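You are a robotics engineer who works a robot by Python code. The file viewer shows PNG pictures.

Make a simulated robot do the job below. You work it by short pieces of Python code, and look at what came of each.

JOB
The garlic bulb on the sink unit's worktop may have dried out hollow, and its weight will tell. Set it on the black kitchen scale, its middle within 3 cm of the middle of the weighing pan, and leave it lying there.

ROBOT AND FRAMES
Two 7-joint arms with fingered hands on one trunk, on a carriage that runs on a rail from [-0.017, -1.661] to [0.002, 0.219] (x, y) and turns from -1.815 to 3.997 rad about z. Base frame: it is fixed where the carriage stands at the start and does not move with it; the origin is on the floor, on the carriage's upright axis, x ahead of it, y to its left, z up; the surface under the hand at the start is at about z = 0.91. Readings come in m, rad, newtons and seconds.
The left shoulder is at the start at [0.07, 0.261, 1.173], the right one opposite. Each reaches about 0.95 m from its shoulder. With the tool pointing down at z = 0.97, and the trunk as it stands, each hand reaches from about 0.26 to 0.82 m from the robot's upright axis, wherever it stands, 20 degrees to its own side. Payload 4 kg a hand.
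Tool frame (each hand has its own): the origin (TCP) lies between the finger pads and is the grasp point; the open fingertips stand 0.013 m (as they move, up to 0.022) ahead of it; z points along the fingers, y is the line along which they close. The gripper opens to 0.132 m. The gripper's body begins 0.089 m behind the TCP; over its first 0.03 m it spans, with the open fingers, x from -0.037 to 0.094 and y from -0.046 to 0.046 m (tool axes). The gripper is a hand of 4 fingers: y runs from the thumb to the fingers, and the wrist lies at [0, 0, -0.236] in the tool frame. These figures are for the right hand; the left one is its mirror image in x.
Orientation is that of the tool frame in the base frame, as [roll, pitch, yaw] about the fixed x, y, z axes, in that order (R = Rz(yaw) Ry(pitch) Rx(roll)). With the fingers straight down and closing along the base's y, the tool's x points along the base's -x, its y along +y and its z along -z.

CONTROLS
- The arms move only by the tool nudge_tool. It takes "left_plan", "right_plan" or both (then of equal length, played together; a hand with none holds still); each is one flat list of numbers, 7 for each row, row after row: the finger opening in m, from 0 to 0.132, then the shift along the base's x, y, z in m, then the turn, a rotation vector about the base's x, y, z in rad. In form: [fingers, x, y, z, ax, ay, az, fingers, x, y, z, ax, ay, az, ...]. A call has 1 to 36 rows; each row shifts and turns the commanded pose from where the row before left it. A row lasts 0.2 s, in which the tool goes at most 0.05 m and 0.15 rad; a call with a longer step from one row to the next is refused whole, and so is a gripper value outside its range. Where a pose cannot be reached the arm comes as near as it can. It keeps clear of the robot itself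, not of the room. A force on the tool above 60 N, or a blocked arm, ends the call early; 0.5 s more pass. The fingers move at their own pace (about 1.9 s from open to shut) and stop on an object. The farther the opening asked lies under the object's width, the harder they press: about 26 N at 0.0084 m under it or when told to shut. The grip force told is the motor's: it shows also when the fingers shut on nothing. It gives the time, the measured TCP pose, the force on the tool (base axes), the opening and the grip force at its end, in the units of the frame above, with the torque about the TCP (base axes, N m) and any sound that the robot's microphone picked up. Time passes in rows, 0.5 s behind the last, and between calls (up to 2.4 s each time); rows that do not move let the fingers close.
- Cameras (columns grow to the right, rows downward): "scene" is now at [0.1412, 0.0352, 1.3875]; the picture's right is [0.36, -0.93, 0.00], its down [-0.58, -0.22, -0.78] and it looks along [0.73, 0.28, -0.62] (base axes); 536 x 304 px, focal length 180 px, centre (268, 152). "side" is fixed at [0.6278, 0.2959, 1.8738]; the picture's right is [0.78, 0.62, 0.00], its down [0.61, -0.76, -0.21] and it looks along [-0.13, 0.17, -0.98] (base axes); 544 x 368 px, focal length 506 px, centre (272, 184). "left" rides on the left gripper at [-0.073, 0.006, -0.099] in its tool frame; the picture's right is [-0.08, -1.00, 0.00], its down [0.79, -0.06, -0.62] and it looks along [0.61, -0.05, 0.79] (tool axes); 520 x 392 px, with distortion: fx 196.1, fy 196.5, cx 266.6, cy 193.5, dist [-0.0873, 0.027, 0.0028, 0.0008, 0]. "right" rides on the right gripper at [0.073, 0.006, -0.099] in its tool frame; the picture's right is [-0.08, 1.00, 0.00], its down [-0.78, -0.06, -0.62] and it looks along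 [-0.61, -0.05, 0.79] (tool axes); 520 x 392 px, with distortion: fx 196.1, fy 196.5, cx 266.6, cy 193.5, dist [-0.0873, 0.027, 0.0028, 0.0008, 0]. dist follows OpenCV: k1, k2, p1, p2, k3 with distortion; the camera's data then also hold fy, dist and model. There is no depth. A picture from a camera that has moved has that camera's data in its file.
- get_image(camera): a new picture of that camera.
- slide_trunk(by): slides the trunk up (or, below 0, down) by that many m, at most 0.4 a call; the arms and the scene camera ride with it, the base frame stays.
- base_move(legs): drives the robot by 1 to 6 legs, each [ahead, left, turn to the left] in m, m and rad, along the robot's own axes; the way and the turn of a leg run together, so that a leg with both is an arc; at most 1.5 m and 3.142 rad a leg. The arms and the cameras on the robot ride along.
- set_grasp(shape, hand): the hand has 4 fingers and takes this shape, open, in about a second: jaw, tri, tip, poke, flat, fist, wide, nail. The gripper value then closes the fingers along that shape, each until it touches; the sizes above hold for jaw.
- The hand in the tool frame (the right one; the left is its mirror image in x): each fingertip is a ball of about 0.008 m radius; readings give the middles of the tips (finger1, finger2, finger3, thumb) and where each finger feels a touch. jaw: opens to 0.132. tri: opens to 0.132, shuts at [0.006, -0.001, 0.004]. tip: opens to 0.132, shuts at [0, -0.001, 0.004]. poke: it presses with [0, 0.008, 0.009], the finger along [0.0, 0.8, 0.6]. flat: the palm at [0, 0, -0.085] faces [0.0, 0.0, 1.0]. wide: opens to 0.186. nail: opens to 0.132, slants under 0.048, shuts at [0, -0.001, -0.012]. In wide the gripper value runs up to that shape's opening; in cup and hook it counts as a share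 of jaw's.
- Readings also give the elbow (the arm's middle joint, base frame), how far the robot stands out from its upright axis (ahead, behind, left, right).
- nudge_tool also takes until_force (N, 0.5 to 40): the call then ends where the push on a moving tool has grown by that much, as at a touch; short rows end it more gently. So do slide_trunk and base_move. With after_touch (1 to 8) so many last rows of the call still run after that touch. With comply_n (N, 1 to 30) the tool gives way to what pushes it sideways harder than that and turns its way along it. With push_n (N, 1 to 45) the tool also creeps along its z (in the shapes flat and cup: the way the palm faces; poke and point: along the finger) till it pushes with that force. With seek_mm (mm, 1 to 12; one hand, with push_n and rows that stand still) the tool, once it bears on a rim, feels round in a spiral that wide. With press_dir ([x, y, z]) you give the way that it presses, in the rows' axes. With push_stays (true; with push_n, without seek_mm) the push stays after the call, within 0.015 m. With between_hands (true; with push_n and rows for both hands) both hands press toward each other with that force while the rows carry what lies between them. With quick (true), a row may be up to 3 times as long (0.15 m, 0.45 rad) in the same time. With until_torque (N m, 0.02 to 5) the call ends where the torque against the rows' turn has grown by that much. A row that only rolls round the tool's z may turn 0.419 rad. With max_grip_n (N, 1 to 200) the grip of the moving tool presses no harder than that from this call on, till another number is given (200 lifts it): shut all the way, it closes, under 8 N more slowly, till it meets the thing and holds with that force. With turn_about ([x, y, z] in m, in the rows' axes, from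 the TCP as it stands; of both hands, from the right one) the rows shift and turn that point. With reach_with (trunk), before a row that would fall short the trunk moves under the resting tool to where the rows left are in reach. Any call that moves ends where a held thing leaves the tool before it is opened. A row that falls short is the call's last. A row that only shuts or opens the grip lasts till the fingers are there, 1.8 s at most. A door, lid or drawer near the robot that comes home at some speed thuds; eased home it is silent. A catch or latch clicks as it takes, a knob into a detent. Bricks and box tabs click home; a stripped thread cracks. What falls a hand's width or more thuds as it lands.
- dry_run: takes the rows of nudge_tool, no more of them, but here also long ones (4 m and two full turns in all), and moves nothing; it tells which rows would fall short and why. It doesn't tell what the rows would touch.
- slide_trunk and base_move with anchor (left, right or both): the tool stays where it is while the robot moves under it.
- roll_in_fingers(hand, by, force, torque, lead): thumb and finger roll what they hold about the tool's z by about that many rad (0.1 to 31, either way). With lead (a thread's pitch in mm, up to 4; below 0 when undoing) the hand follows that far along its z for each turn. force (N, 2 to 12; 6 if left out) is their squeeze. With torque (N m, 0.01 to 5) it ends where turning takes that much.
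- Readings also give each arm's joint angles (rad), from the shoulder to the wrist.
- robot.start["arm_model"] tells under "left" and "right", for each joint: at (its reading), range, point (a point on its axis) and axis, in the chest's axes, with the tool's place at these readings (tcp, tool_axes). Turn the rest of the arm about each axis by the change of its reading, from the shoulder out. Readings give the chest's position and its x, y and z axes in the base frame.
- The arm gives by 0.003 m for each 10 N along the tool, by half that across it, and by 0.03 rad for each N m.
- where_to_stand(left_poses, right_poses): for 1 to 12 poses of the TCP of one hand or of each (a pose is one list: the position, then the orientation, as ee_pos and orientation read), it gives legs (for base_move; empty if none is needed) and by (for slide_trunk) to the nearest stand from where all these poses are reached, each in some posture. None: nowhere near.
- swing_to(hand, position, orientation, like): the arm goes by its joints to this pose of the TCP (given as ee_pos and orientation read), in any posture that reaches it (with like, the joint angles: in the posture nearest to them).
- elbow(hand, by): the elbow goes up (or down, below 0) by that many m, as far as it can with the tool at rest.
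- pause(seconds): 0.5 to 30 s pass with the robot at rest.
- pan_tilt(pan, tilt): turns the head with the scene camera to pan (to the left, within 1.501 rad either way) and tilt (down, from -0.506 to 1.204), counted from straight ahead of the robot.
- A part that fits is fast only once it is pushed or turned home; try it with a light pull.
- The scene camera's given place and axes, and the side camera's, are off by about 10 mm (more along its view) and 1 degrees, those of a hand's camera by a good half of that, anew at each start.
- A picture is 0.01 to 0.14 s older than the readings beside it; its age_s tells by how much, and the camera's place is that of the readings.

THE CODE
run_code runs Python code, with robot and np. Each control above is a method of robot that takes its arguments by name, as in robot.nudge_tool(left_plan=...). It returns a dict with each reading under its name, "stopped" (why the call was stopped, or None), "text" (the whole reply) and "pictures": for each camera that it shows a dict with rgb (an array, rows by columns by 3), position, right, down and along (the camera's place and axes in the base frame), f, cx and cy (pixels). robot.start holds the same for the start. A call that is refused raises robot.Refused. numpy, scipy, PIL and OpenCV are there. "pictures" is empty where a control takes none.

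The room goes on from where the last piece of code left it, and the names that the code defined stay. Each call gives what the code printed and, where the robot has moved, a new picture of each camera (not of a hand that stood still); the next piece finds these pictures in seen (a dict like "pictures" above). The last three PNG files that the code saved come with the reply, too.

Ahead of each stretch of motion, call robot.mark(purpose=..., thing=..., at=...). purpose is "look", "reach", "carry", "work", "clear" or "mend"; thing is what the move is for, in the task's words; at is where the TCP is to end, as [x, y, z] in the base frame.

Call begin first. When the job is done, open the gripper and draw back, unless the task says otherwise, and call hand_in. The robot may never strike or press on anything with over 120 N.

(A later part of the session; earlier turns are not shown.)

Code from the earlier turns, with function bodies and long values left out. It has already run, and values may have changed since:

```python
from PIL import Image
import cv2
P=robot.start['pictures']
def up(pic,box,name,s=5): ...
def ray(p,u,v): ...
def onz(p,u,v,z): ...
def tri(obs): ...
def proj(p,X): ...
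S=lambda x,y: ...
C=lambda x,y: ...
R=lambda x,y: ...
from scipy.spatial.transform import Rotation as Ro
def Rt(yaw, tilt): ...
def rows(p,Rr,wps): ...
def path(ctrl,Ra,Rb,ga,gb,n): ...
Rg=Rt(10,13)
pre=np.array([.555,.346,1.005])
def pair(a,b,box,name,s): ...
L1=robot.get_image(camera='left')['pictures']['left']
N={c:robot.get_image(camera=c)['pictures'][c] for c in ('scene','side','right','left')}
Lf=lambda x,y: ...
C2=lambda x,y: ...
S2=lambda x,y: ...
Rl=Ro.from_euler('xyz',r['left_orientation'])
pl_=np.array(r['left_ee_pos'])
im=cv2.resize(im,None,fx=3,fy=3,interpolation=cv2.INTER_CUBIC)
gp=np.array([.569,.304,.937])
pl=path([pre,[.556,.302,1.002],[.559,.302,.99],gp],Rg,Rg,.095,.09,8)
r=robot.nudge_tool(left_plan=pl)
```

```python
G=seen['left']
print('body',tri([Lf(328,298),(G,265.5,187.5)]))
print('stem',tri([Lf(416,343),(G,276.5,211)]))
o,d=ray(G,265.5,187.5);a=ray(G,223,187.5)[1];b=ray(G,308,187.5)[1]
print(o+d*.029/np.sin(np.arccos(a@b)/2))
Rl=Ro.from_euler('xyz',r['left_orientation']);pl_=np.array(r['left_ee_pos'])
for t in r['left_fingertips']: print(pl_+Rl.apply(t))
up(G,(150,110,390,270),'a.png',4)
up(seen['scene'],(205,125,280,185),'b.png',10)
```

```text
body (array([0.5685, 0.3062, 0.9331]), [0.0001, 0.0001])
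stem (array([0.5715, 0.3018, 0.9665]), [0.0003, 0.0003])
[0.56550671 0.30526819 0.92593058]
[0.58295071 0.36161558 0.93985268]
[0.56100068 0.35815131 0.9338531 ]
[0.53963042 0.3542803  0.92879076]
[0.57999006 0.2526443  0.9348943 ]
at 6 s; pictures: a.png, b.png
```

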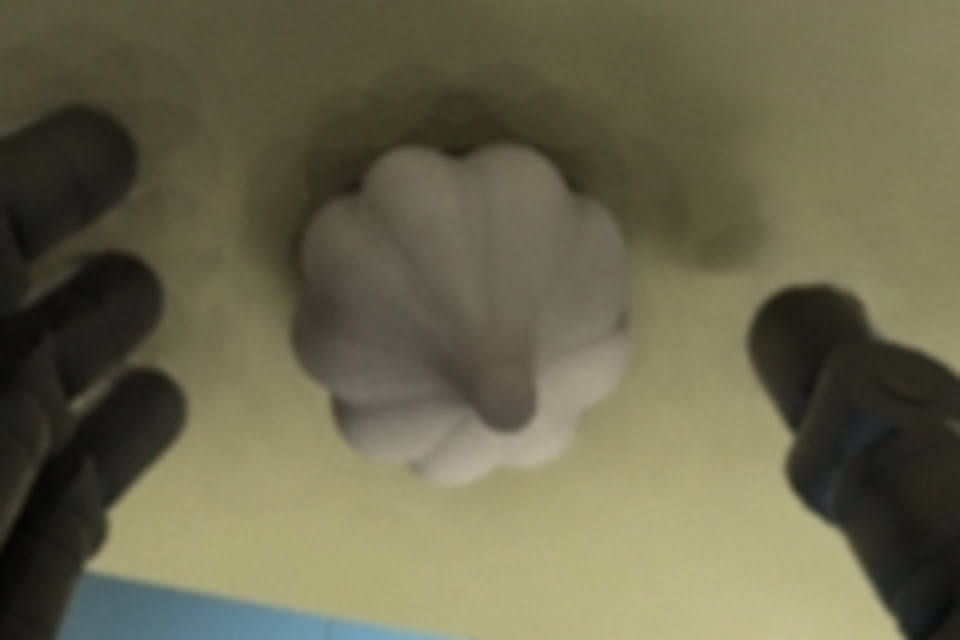

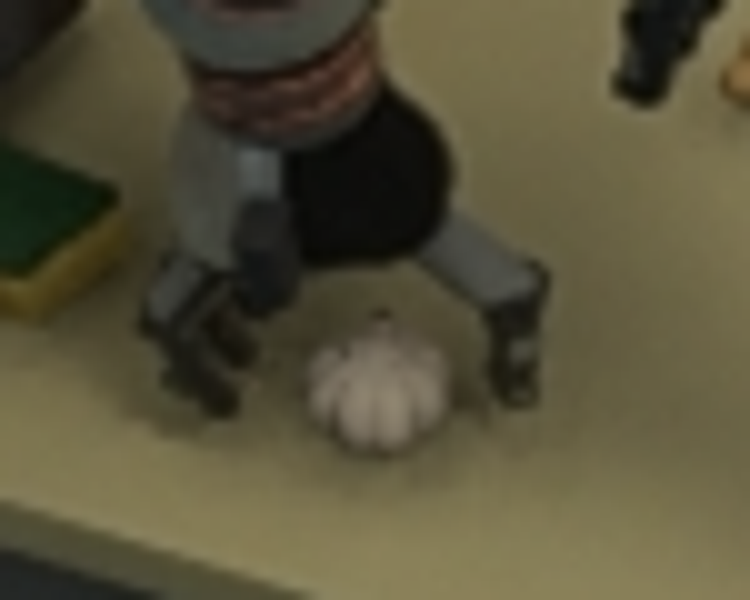

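```python
gp2=gp+np.array([-.001,0,-.005])
robot.mark(purpose='reach',thing='garlic bulb',at=gp2.tolist())
r=robot.nudge_tool(left_plan=[.078,-.001,0,-.005,0,0,0, 0,0,0,0,0,0,0],max_grip_n=9)
print(r['text'])
```

```text
time: 8.4
left_ee_pos: [0.5678, 0.3068, 0.933]
left_orientation: [3.139, 0.231, -2.969]
left_ft_force: [0.2, -0.4, 0.5]
left_torque: [0.01, 0.0, -0.04]
left_grip_width: 0.046
left_gripper_force: 0.1
left_shape: jaw
left_fingertips: [[-0.0234, 0.0229, 0.0047], [0.0003, 0.032, 0.0058], [0.0236, 0.0228, 0.0047], [-0.0003, -0.0393, 0.0042]]
left_touch: [-, -, [0.0191, 0.0172, 0.0057], [0.002, -0.0297, 0.0046]]
left_joint angles: [-0.873, 2.436, 0.529, 1.768, -1.311, 0.857, -0.623]
left_elbow: [0.3129, 0.4904, 1.3403]
right_ee_pos: [0.5402, 0.1028, 1.1292]
right_orientation: [3.141, 0.0, 3.141]
right_ft_force: [0.4, -0.1, -0.1]
right_torque: [-0.02, -0.04, 0.0]
right_grip_width: 0.1319
right_gripper_force: 0.2
right_shape: jaw
right_fingertips: [[0.0232, 0.0736, 0.0051], [-0.0003, 0.0742, 0.0054], [-0.0232, 0.0739, 0.0053], [0.0006, -0.0755, 0.0044]]
right_joint angles: [1.676, -0.108, -1.131, 1.396, 1.604, -2.011, -0.037]
right_elbow: [0.4342, -0.1953, 1.2228]
left joints allow a turn about the tool's z of: [2.443, -3.665]
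trunk travel left (down, up): [-0.65, 0.29]
robot x, y, heading: [0.0036, -0.0019, 0.005]
stands out: [0.637, 0.219, 0.575, 1.872]
chest position: [-0.0001, -0.0008, 1.173]
chest axes: [[1.0, 0.0, 0.0], [0.0, 1.0, 0.0], [0.0, 0.0, 1.0]]
head pan, tilt: [0.368, 0.672]
at 8 s; pictures: scene, left, side
```

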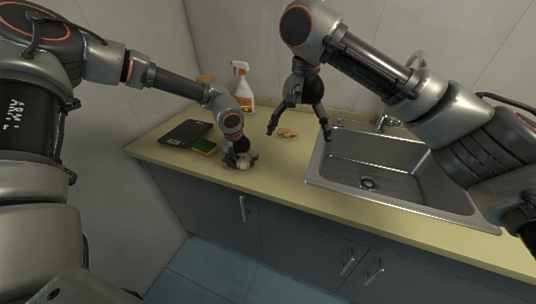

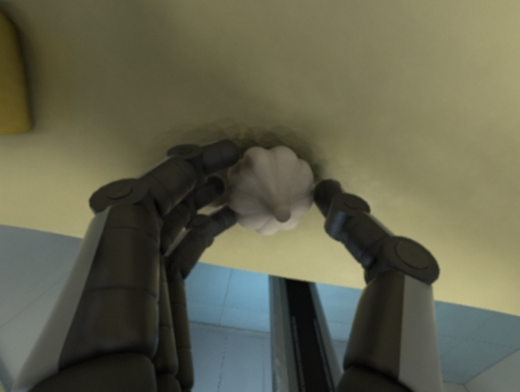

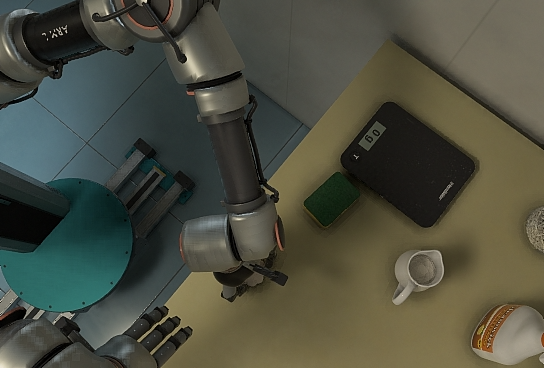

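```python
r=robot.nudge_tool(left_plan=[0,0,0,0,0,0,0],max_grip_n=9)
print('\n'.join(l for l in r['text'].split('\n') if not l.startswith('right')))
```

```text
time: 9.1
left_ee_pos: [0.5678, 0.3068, 0.9331]
left_orientation: [3.139, 0.231, -2.967]
left_ft_force: [0.2, 0.4, -0.3]
left_mean force: [-0.01, 0.23, -0.15]
left_torque: [-0.01, 0.03, 0.02]
left_grip_width: 0.0435
left_gripper_force: 9.4
left_shape: jaw
left_fingertips: [[-0.0232, 0.0171, 0.0055], [0.0, 0.0295, 0.0049], [0.0236, 0.0228, 0.0047], [-0.0001, -0.0384, 0.004]]
left_touch: [[-0.0187, 0.0134, 0.0073], [0.0009, 0.0222, 0.0045], [0.0192, 0.0175, 0.0044], [0.0036, -0.0299, 0.0045]]
left_joint angles: [-0.873, 2.436, 0.529, 1.768, -1.311, 0.857, -0.623]
left_elbow: [0.3129, 0.4904, 1.3403]
left joints allow a turn about the tool's z of: [2.443, -3.665]
trunk travel left (down, up): [-0.65, 0.29]
robot x, y, heading: [0.0036, -0.0019, 0.005]
stands out: [0.637, 0.218, 0.575, 1.872]
chest position: [-0.0001, -0.0008, 1.173]
chest axes: [[1.0, 0.0, 0.0], [0.0, 1.0, 0.0], [0.0, 0.0, 1.0]]
head pan, tilt: [0.368, 0.672]
at 9 s; pictures: scene, side
```

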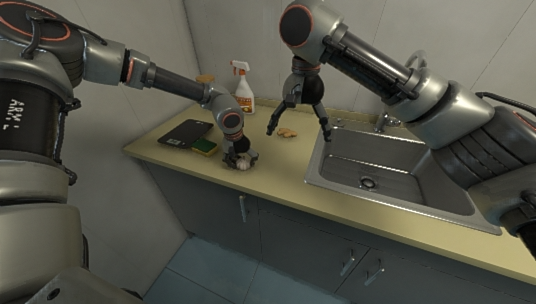

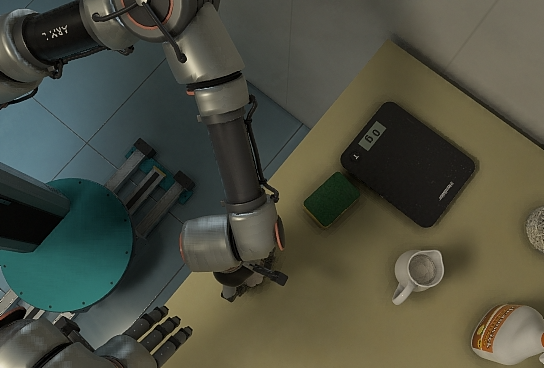

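```python
Rp=Rt(30,13)
over=np.array([.688,.655,.975])
pl=path([gp2,[.565,.31,1.06],[.675,.635,1.06],over],Rg,Rp,0,0,16)
t=robot.dry_run(left_plan=pl)['text'];print(t)
if 'every row is in reach' in t:
    robot.mark(purpose='carry',thing='garlic bulb',at=over.tolist())
    r=robot.nudge_tool(left_plan=pl)
    print('\n'.join(l for l in r['text'].split('\n') if not l.startswith('right')))
```

```text
max step 0.044 0.029
every row is in reach
left fingertips at the last pose, as now bent (base frame): [[0.699, 0.683, 0.976], [0.673, 0.683, 0.971], [0.657, 0.665, 0.965], [0.707, 0.624, 0.971]]
time: 12.8
left_ee_pos: [0.6872, 0.6567, 0.9746]
left_orientation: [3.137, 0.226, -2.622]
left_ft_force: [1.0, 0.6, -1.0]
left_torque: [0.01, 0.01, 0.0]
left_grip_width: 0.0416
left_gripper_force: 9.4
left_shape: jaw
left_fingertips: [[-0.0231, 0.0148, 0.0046], [0.0, 0.0295, 0.0049], [0.0238, 0.0214, 0.0049], [0.0004, -0.0371, 0.0041]]
left_touch: [[-0.0177, 0.0117, 0.0079], [0.0008, 0.0242, 0.0055], [0.0206, 0.0168, 0.0056], [0.0009, -0.0298, 0.0044]]
left_joint angles: [-1.182, 2.34, 0.386, 0.602, -0.677, 1.133, -1.517]
left_elbow: [0.328, 0.521, 1.2531]
left joints allow a turn about the tool's z of: [1.396, -4.712]
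trunk travel left (down, up): [-0.65, 0.29]
robot x, y, heading: [0.0036, -0.0019, 0.005]
stands out: [0.75, 0.218, 0.736, 1.872]
chest position: [0.0009, 0.0007, 1.1767]
chest axes: [[1.0, 0.0, -0.0001], [0.0, 1.0, -0.0003], [0.0001, 0.0003, 1.0]]
head pan, tilt: [0.368, 0.672]
at 13 s; pictures: scene, left, side
```

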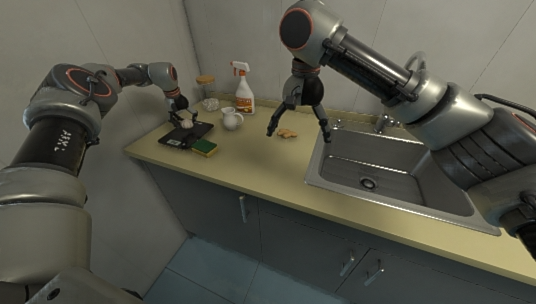

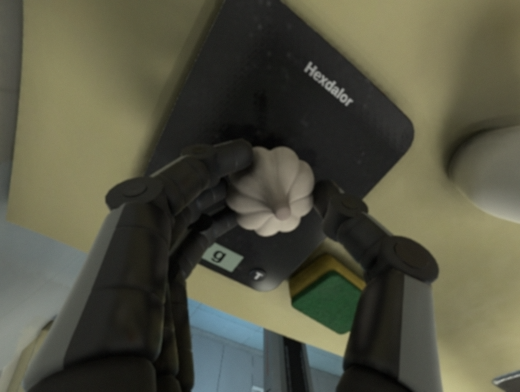

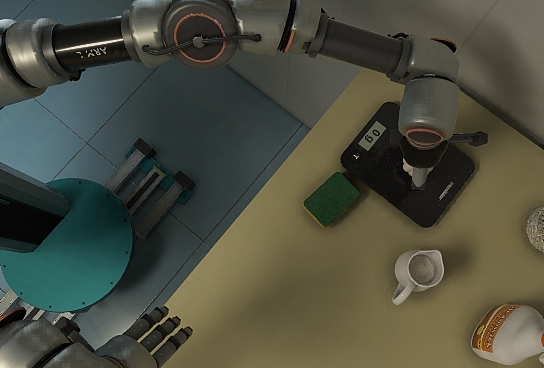

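```python
H=seen['left']
print('logo',tri([S(865,443),C(417,257),(H,328,84)]),onz(H,328,84,.93))
print('T',tri([S(503,307),C(320,383),(H,258,274)]),onz(H,258,274,.93))
for q in [(414,133),(266,291),(225,0),(150,165),(290,10),(370,190)]: print(q,onz(H,*q,.93).round(4))
Rl=Ro.from_euler('xyz',r['left_orientation']);pl_=np.array(r['left_ee_pos'])
print('garlic',pl_+Rl.apply([0,-.003,.003]))
```

```text
logo (array([0.7675, 0.6533, 0.9316]), [0.0007, 0.0036, 0.0033]) [0.76557805 0.65541451 0.93      ]
T (array([0.5915, 0.5982, 0.9363]), [0.0012, 0.0019, 0.003]) [0.5825826  0.59595214 0.93      ]
(414, 133) [0.7806 0.5744 0.93  ]
(266, 291) [0.5643 0.5729 0.93  ]
(225, 0) [0.7658 0.7411 0.93  ]
(150, 165) [0.636  0.7397 0.93  ]
(290, 10) [0.7849 0.704  0.93  ]
(370, 190) [0.7236 0.5679 0.93  ]
garlic [0.68926892 0.65444324 0.97166289]
at 13 s; pictures: none, as the robot has not moved
```

```python
robot.mark(purpose='carry',thing='garlic bulb',at=[.688,.655,.954])
pl=[]
for dz in (.005,.005,.004,.003,.003,.002,.002,.002,.002): pl+=[0,0,0,-dz,0,0,0]
r=robot.nudge_tool(left_plan=pl,until_force=2.0)
print('\n'.join(l for l in r['text'].split('\n') if not l.startswith('right')))
up(robot.get_image(camera='side')['pictures']['side'],(330,90,490,240),'a.png',6)
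```

```text
time: 15.0
left_ee_pos: [0.6869, 0.6564, 0.9523]
left_orientation: [3.137, 0.228, -2.622]
left_ft_force: [0.8, 0.0, 0.4]
left_torque: [0.01, -0.03, 0.02]
left_grip_width: 0.0416
left_gripper_force: 8.7
left_shape: jaw
left_fingertips: [[-0.0231, 0.0148, 0.0046], [0.0, 0.0295, 0.0049], [0.0238, 0.0214, 0.0049], [0.0004, -0.0371, 0.0041]]
left_touch: [[-0.0175, 0.0126, 0.0072], [0.0009, 0.0235, 0.0045], [0.0208, 0.0169, 0.0056], [0.0005, -0.0305, 0.0046]]
left_joint angles: [-1.157, 2.391, 0.141, 0.661, -0.436, 1.035, -1.571]
left_elbow: [0.3365, 0.512, 1.2528]
left joints allow a turn about the tool's z of: [1.396, -4.712]
trunk travel left (down, up): [-0.65, 0.29]
robot x, y, heading: [0.0036, -0.0019, 0.005]
stands out: [0.749, 0.219, 0.736, 1.872]
chest position: [-0.0009, -0.0004, 1.1725]
chest axes: [[1.0, 0.0, 0.0001], [0.0, 1.0, 0.0001], [-0.0001, -0.0001, 1.0]]
head pan, tilt: [0.368, 0.672]
stopped in row 9 (left hand): the force on the tool changed by as much as was asked; the commanded pose now lies on the row's line, as far along as the tool got
at 15 s; pictures: scene, left, side, a.png
```

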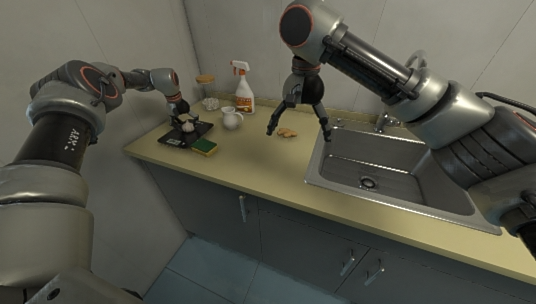

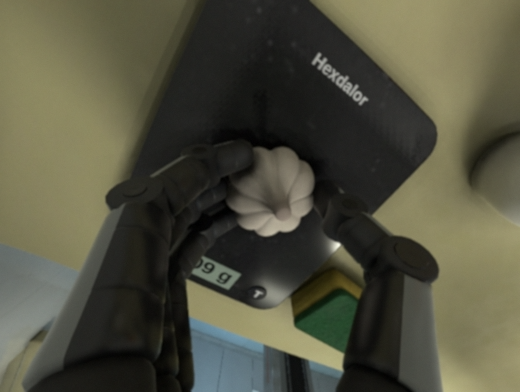

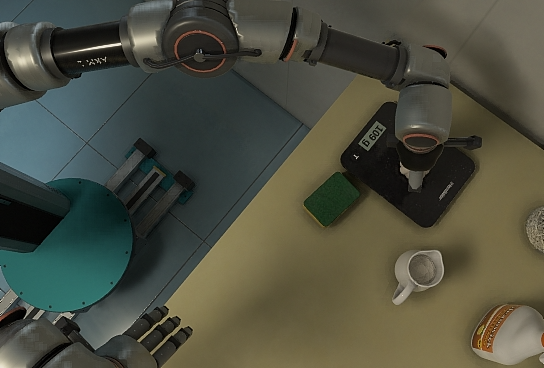

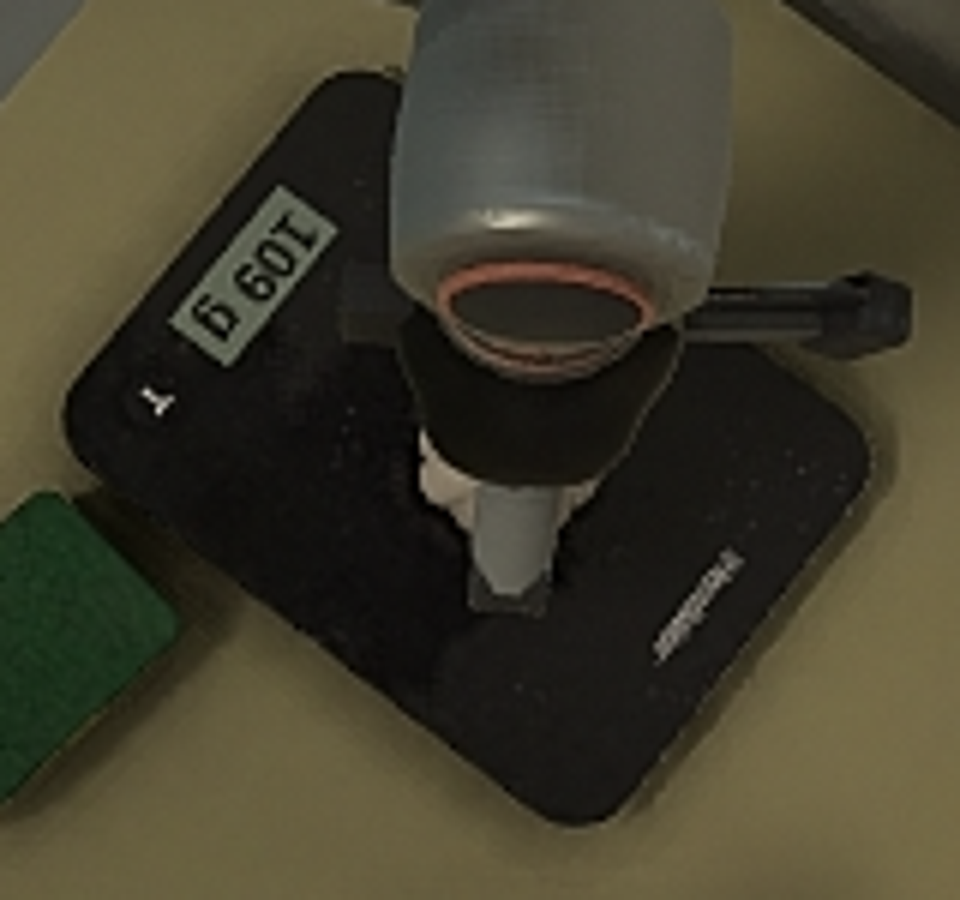

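```python
cur=np.array(r['left_ee_pos']);end=np.array([.57,.59,1.10])
pl=[.09,0,0,0,0,0,0]+path([cur,cur+[-.012,-.007,.10],end],Rp,Rp,.09,.12,9)
t=robot.dry_run(left_plan=pl)['text'];print(t)
if 'every row is in reach' in t:
    robot.mark(purpose='clear',thing='garlic bulb',at=end.tolist())
    r=robot.nudge_tool(left_plan=pl)
    print('\n'.join(l for l in r['text'].split('\n') if not l.startswith('right')))
    F=robot.get_image(camera='side')['pictures']['side']
    up(F,(330,90,490,240),'a.png',6)
```

```text
max step 0.03 0.0
every row is in reach
left fingertips at the last pose, as now bent (base frame): [[0.583, 0.614, 1.1], [0.556, 0.616, 1.095], [0.541, 0.598, 1.09], [0.589, 0.558, 1.097]]
time: 18.7
left_ee_pos: [0.5697, 0.59, 1.1007]
left_orientation: [3.138, 0.232, -2.622]
left_ft_force: [0.0, 0.0, 0.3]
left_torque: [-0.04, -0.03, -0.01]
left_grip_width: 0.1206
left_gripper_force: 0.0
left_shape: jaw
left_fingertips: [[-0.023, 0.0686, 0.005], [0.0, 0.0675, 0.0054], [0.0225, 0.0676, 0.006], [0.0002, -0.0704, 0.0028]]
left_joint angles: [-0.394, 2.36, -0.098, 1.326, -0.761, 1.073, -1.272]
left_elbow: [0.1998, 0.5244, 1.4045]
left joints allow a turn about the tool's z of: [1.92, -4.363]
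trunk travel left (down, up): [-0.65, 0.29]
robot x, y, heading: [0.0036, -0.0019, 0.005]
stands out: [0.632, 0.219, 0.673, 1.872]
chest position: [-0.0009, -0.0004, 1.1725]
chest axes: [[1.0, 0.0, 0.0001], [0.0, 1.0, 0.0001], [-0.0001, -0.0001, 1.0]]
head pan, tilt: [0.368, 0.672]
at 19 s; pictures: scene, left, side, a.png
```

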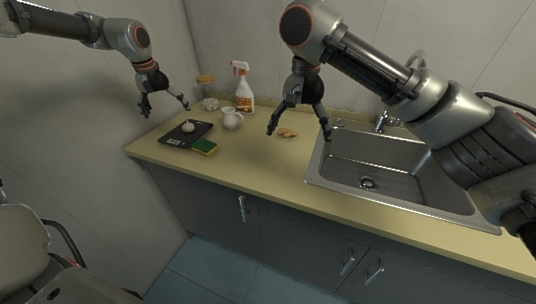

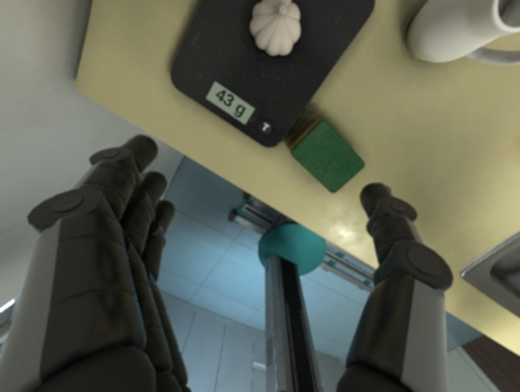

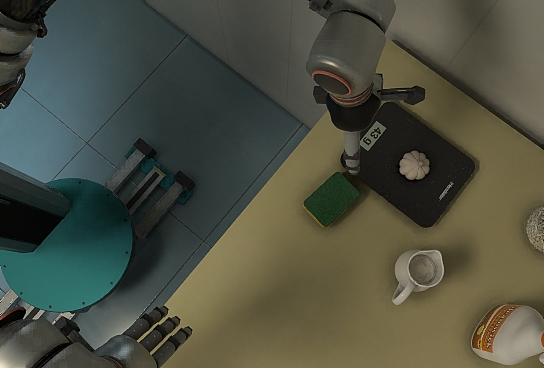

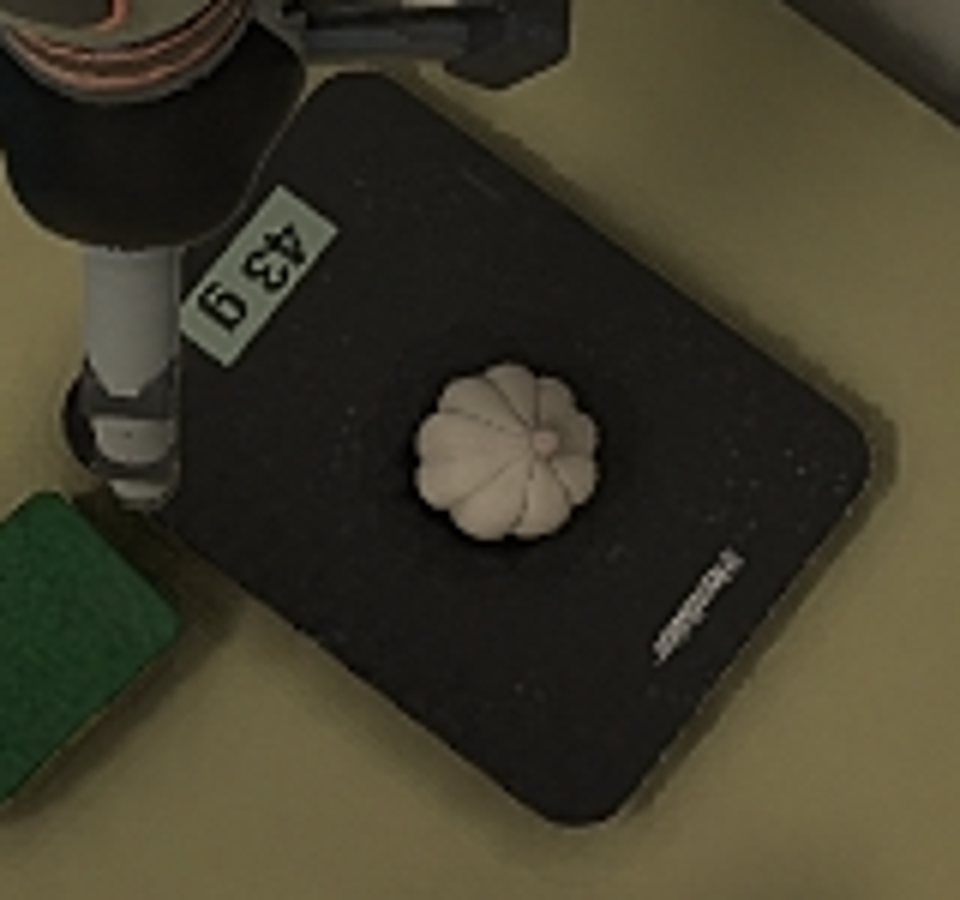

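```python
F2=robot.get_image(camera='side')['pictures']['side']
g=onz(F2,330+508/6,90+453/6,.952)
c=np.mean([onz(*S(*q),.93) for q in [(635,70),(995,340),(788,605),(428,325)]],axis=0)
print(g,c,np.linalg.norm((g-c)[:2]))
pair(F,F2,(340,95,485,235),'a.png',4)
```

```text
[0.68994937 0.64817316 0.952     ] [0.67761155 0.65246891 0.93      ] 0.013064283485724434
at 19 s; pictures: a.png
```

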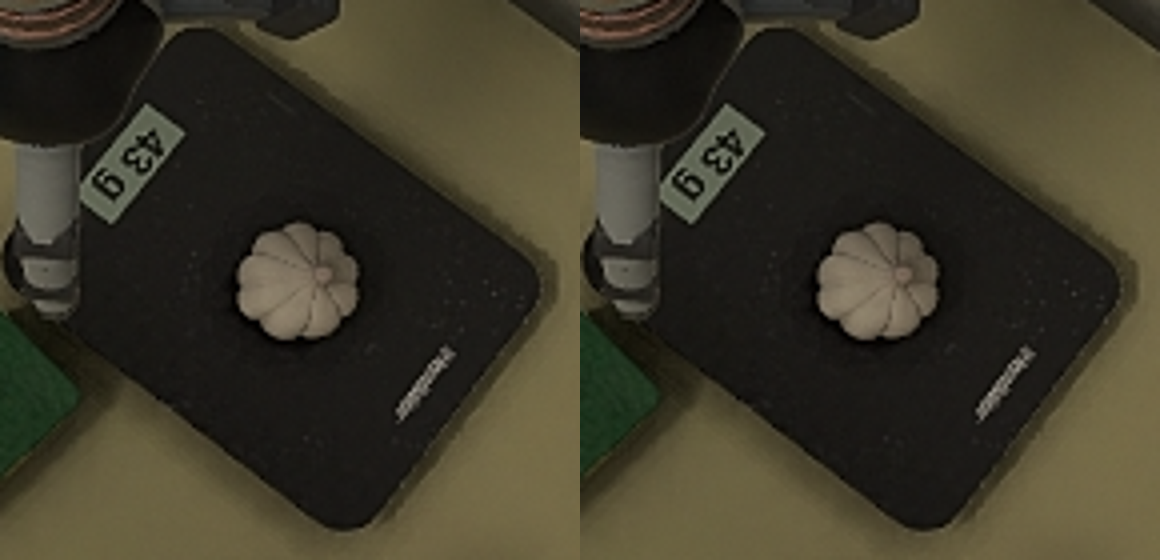

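Request:
hand_in()

```text
Handed in.
```

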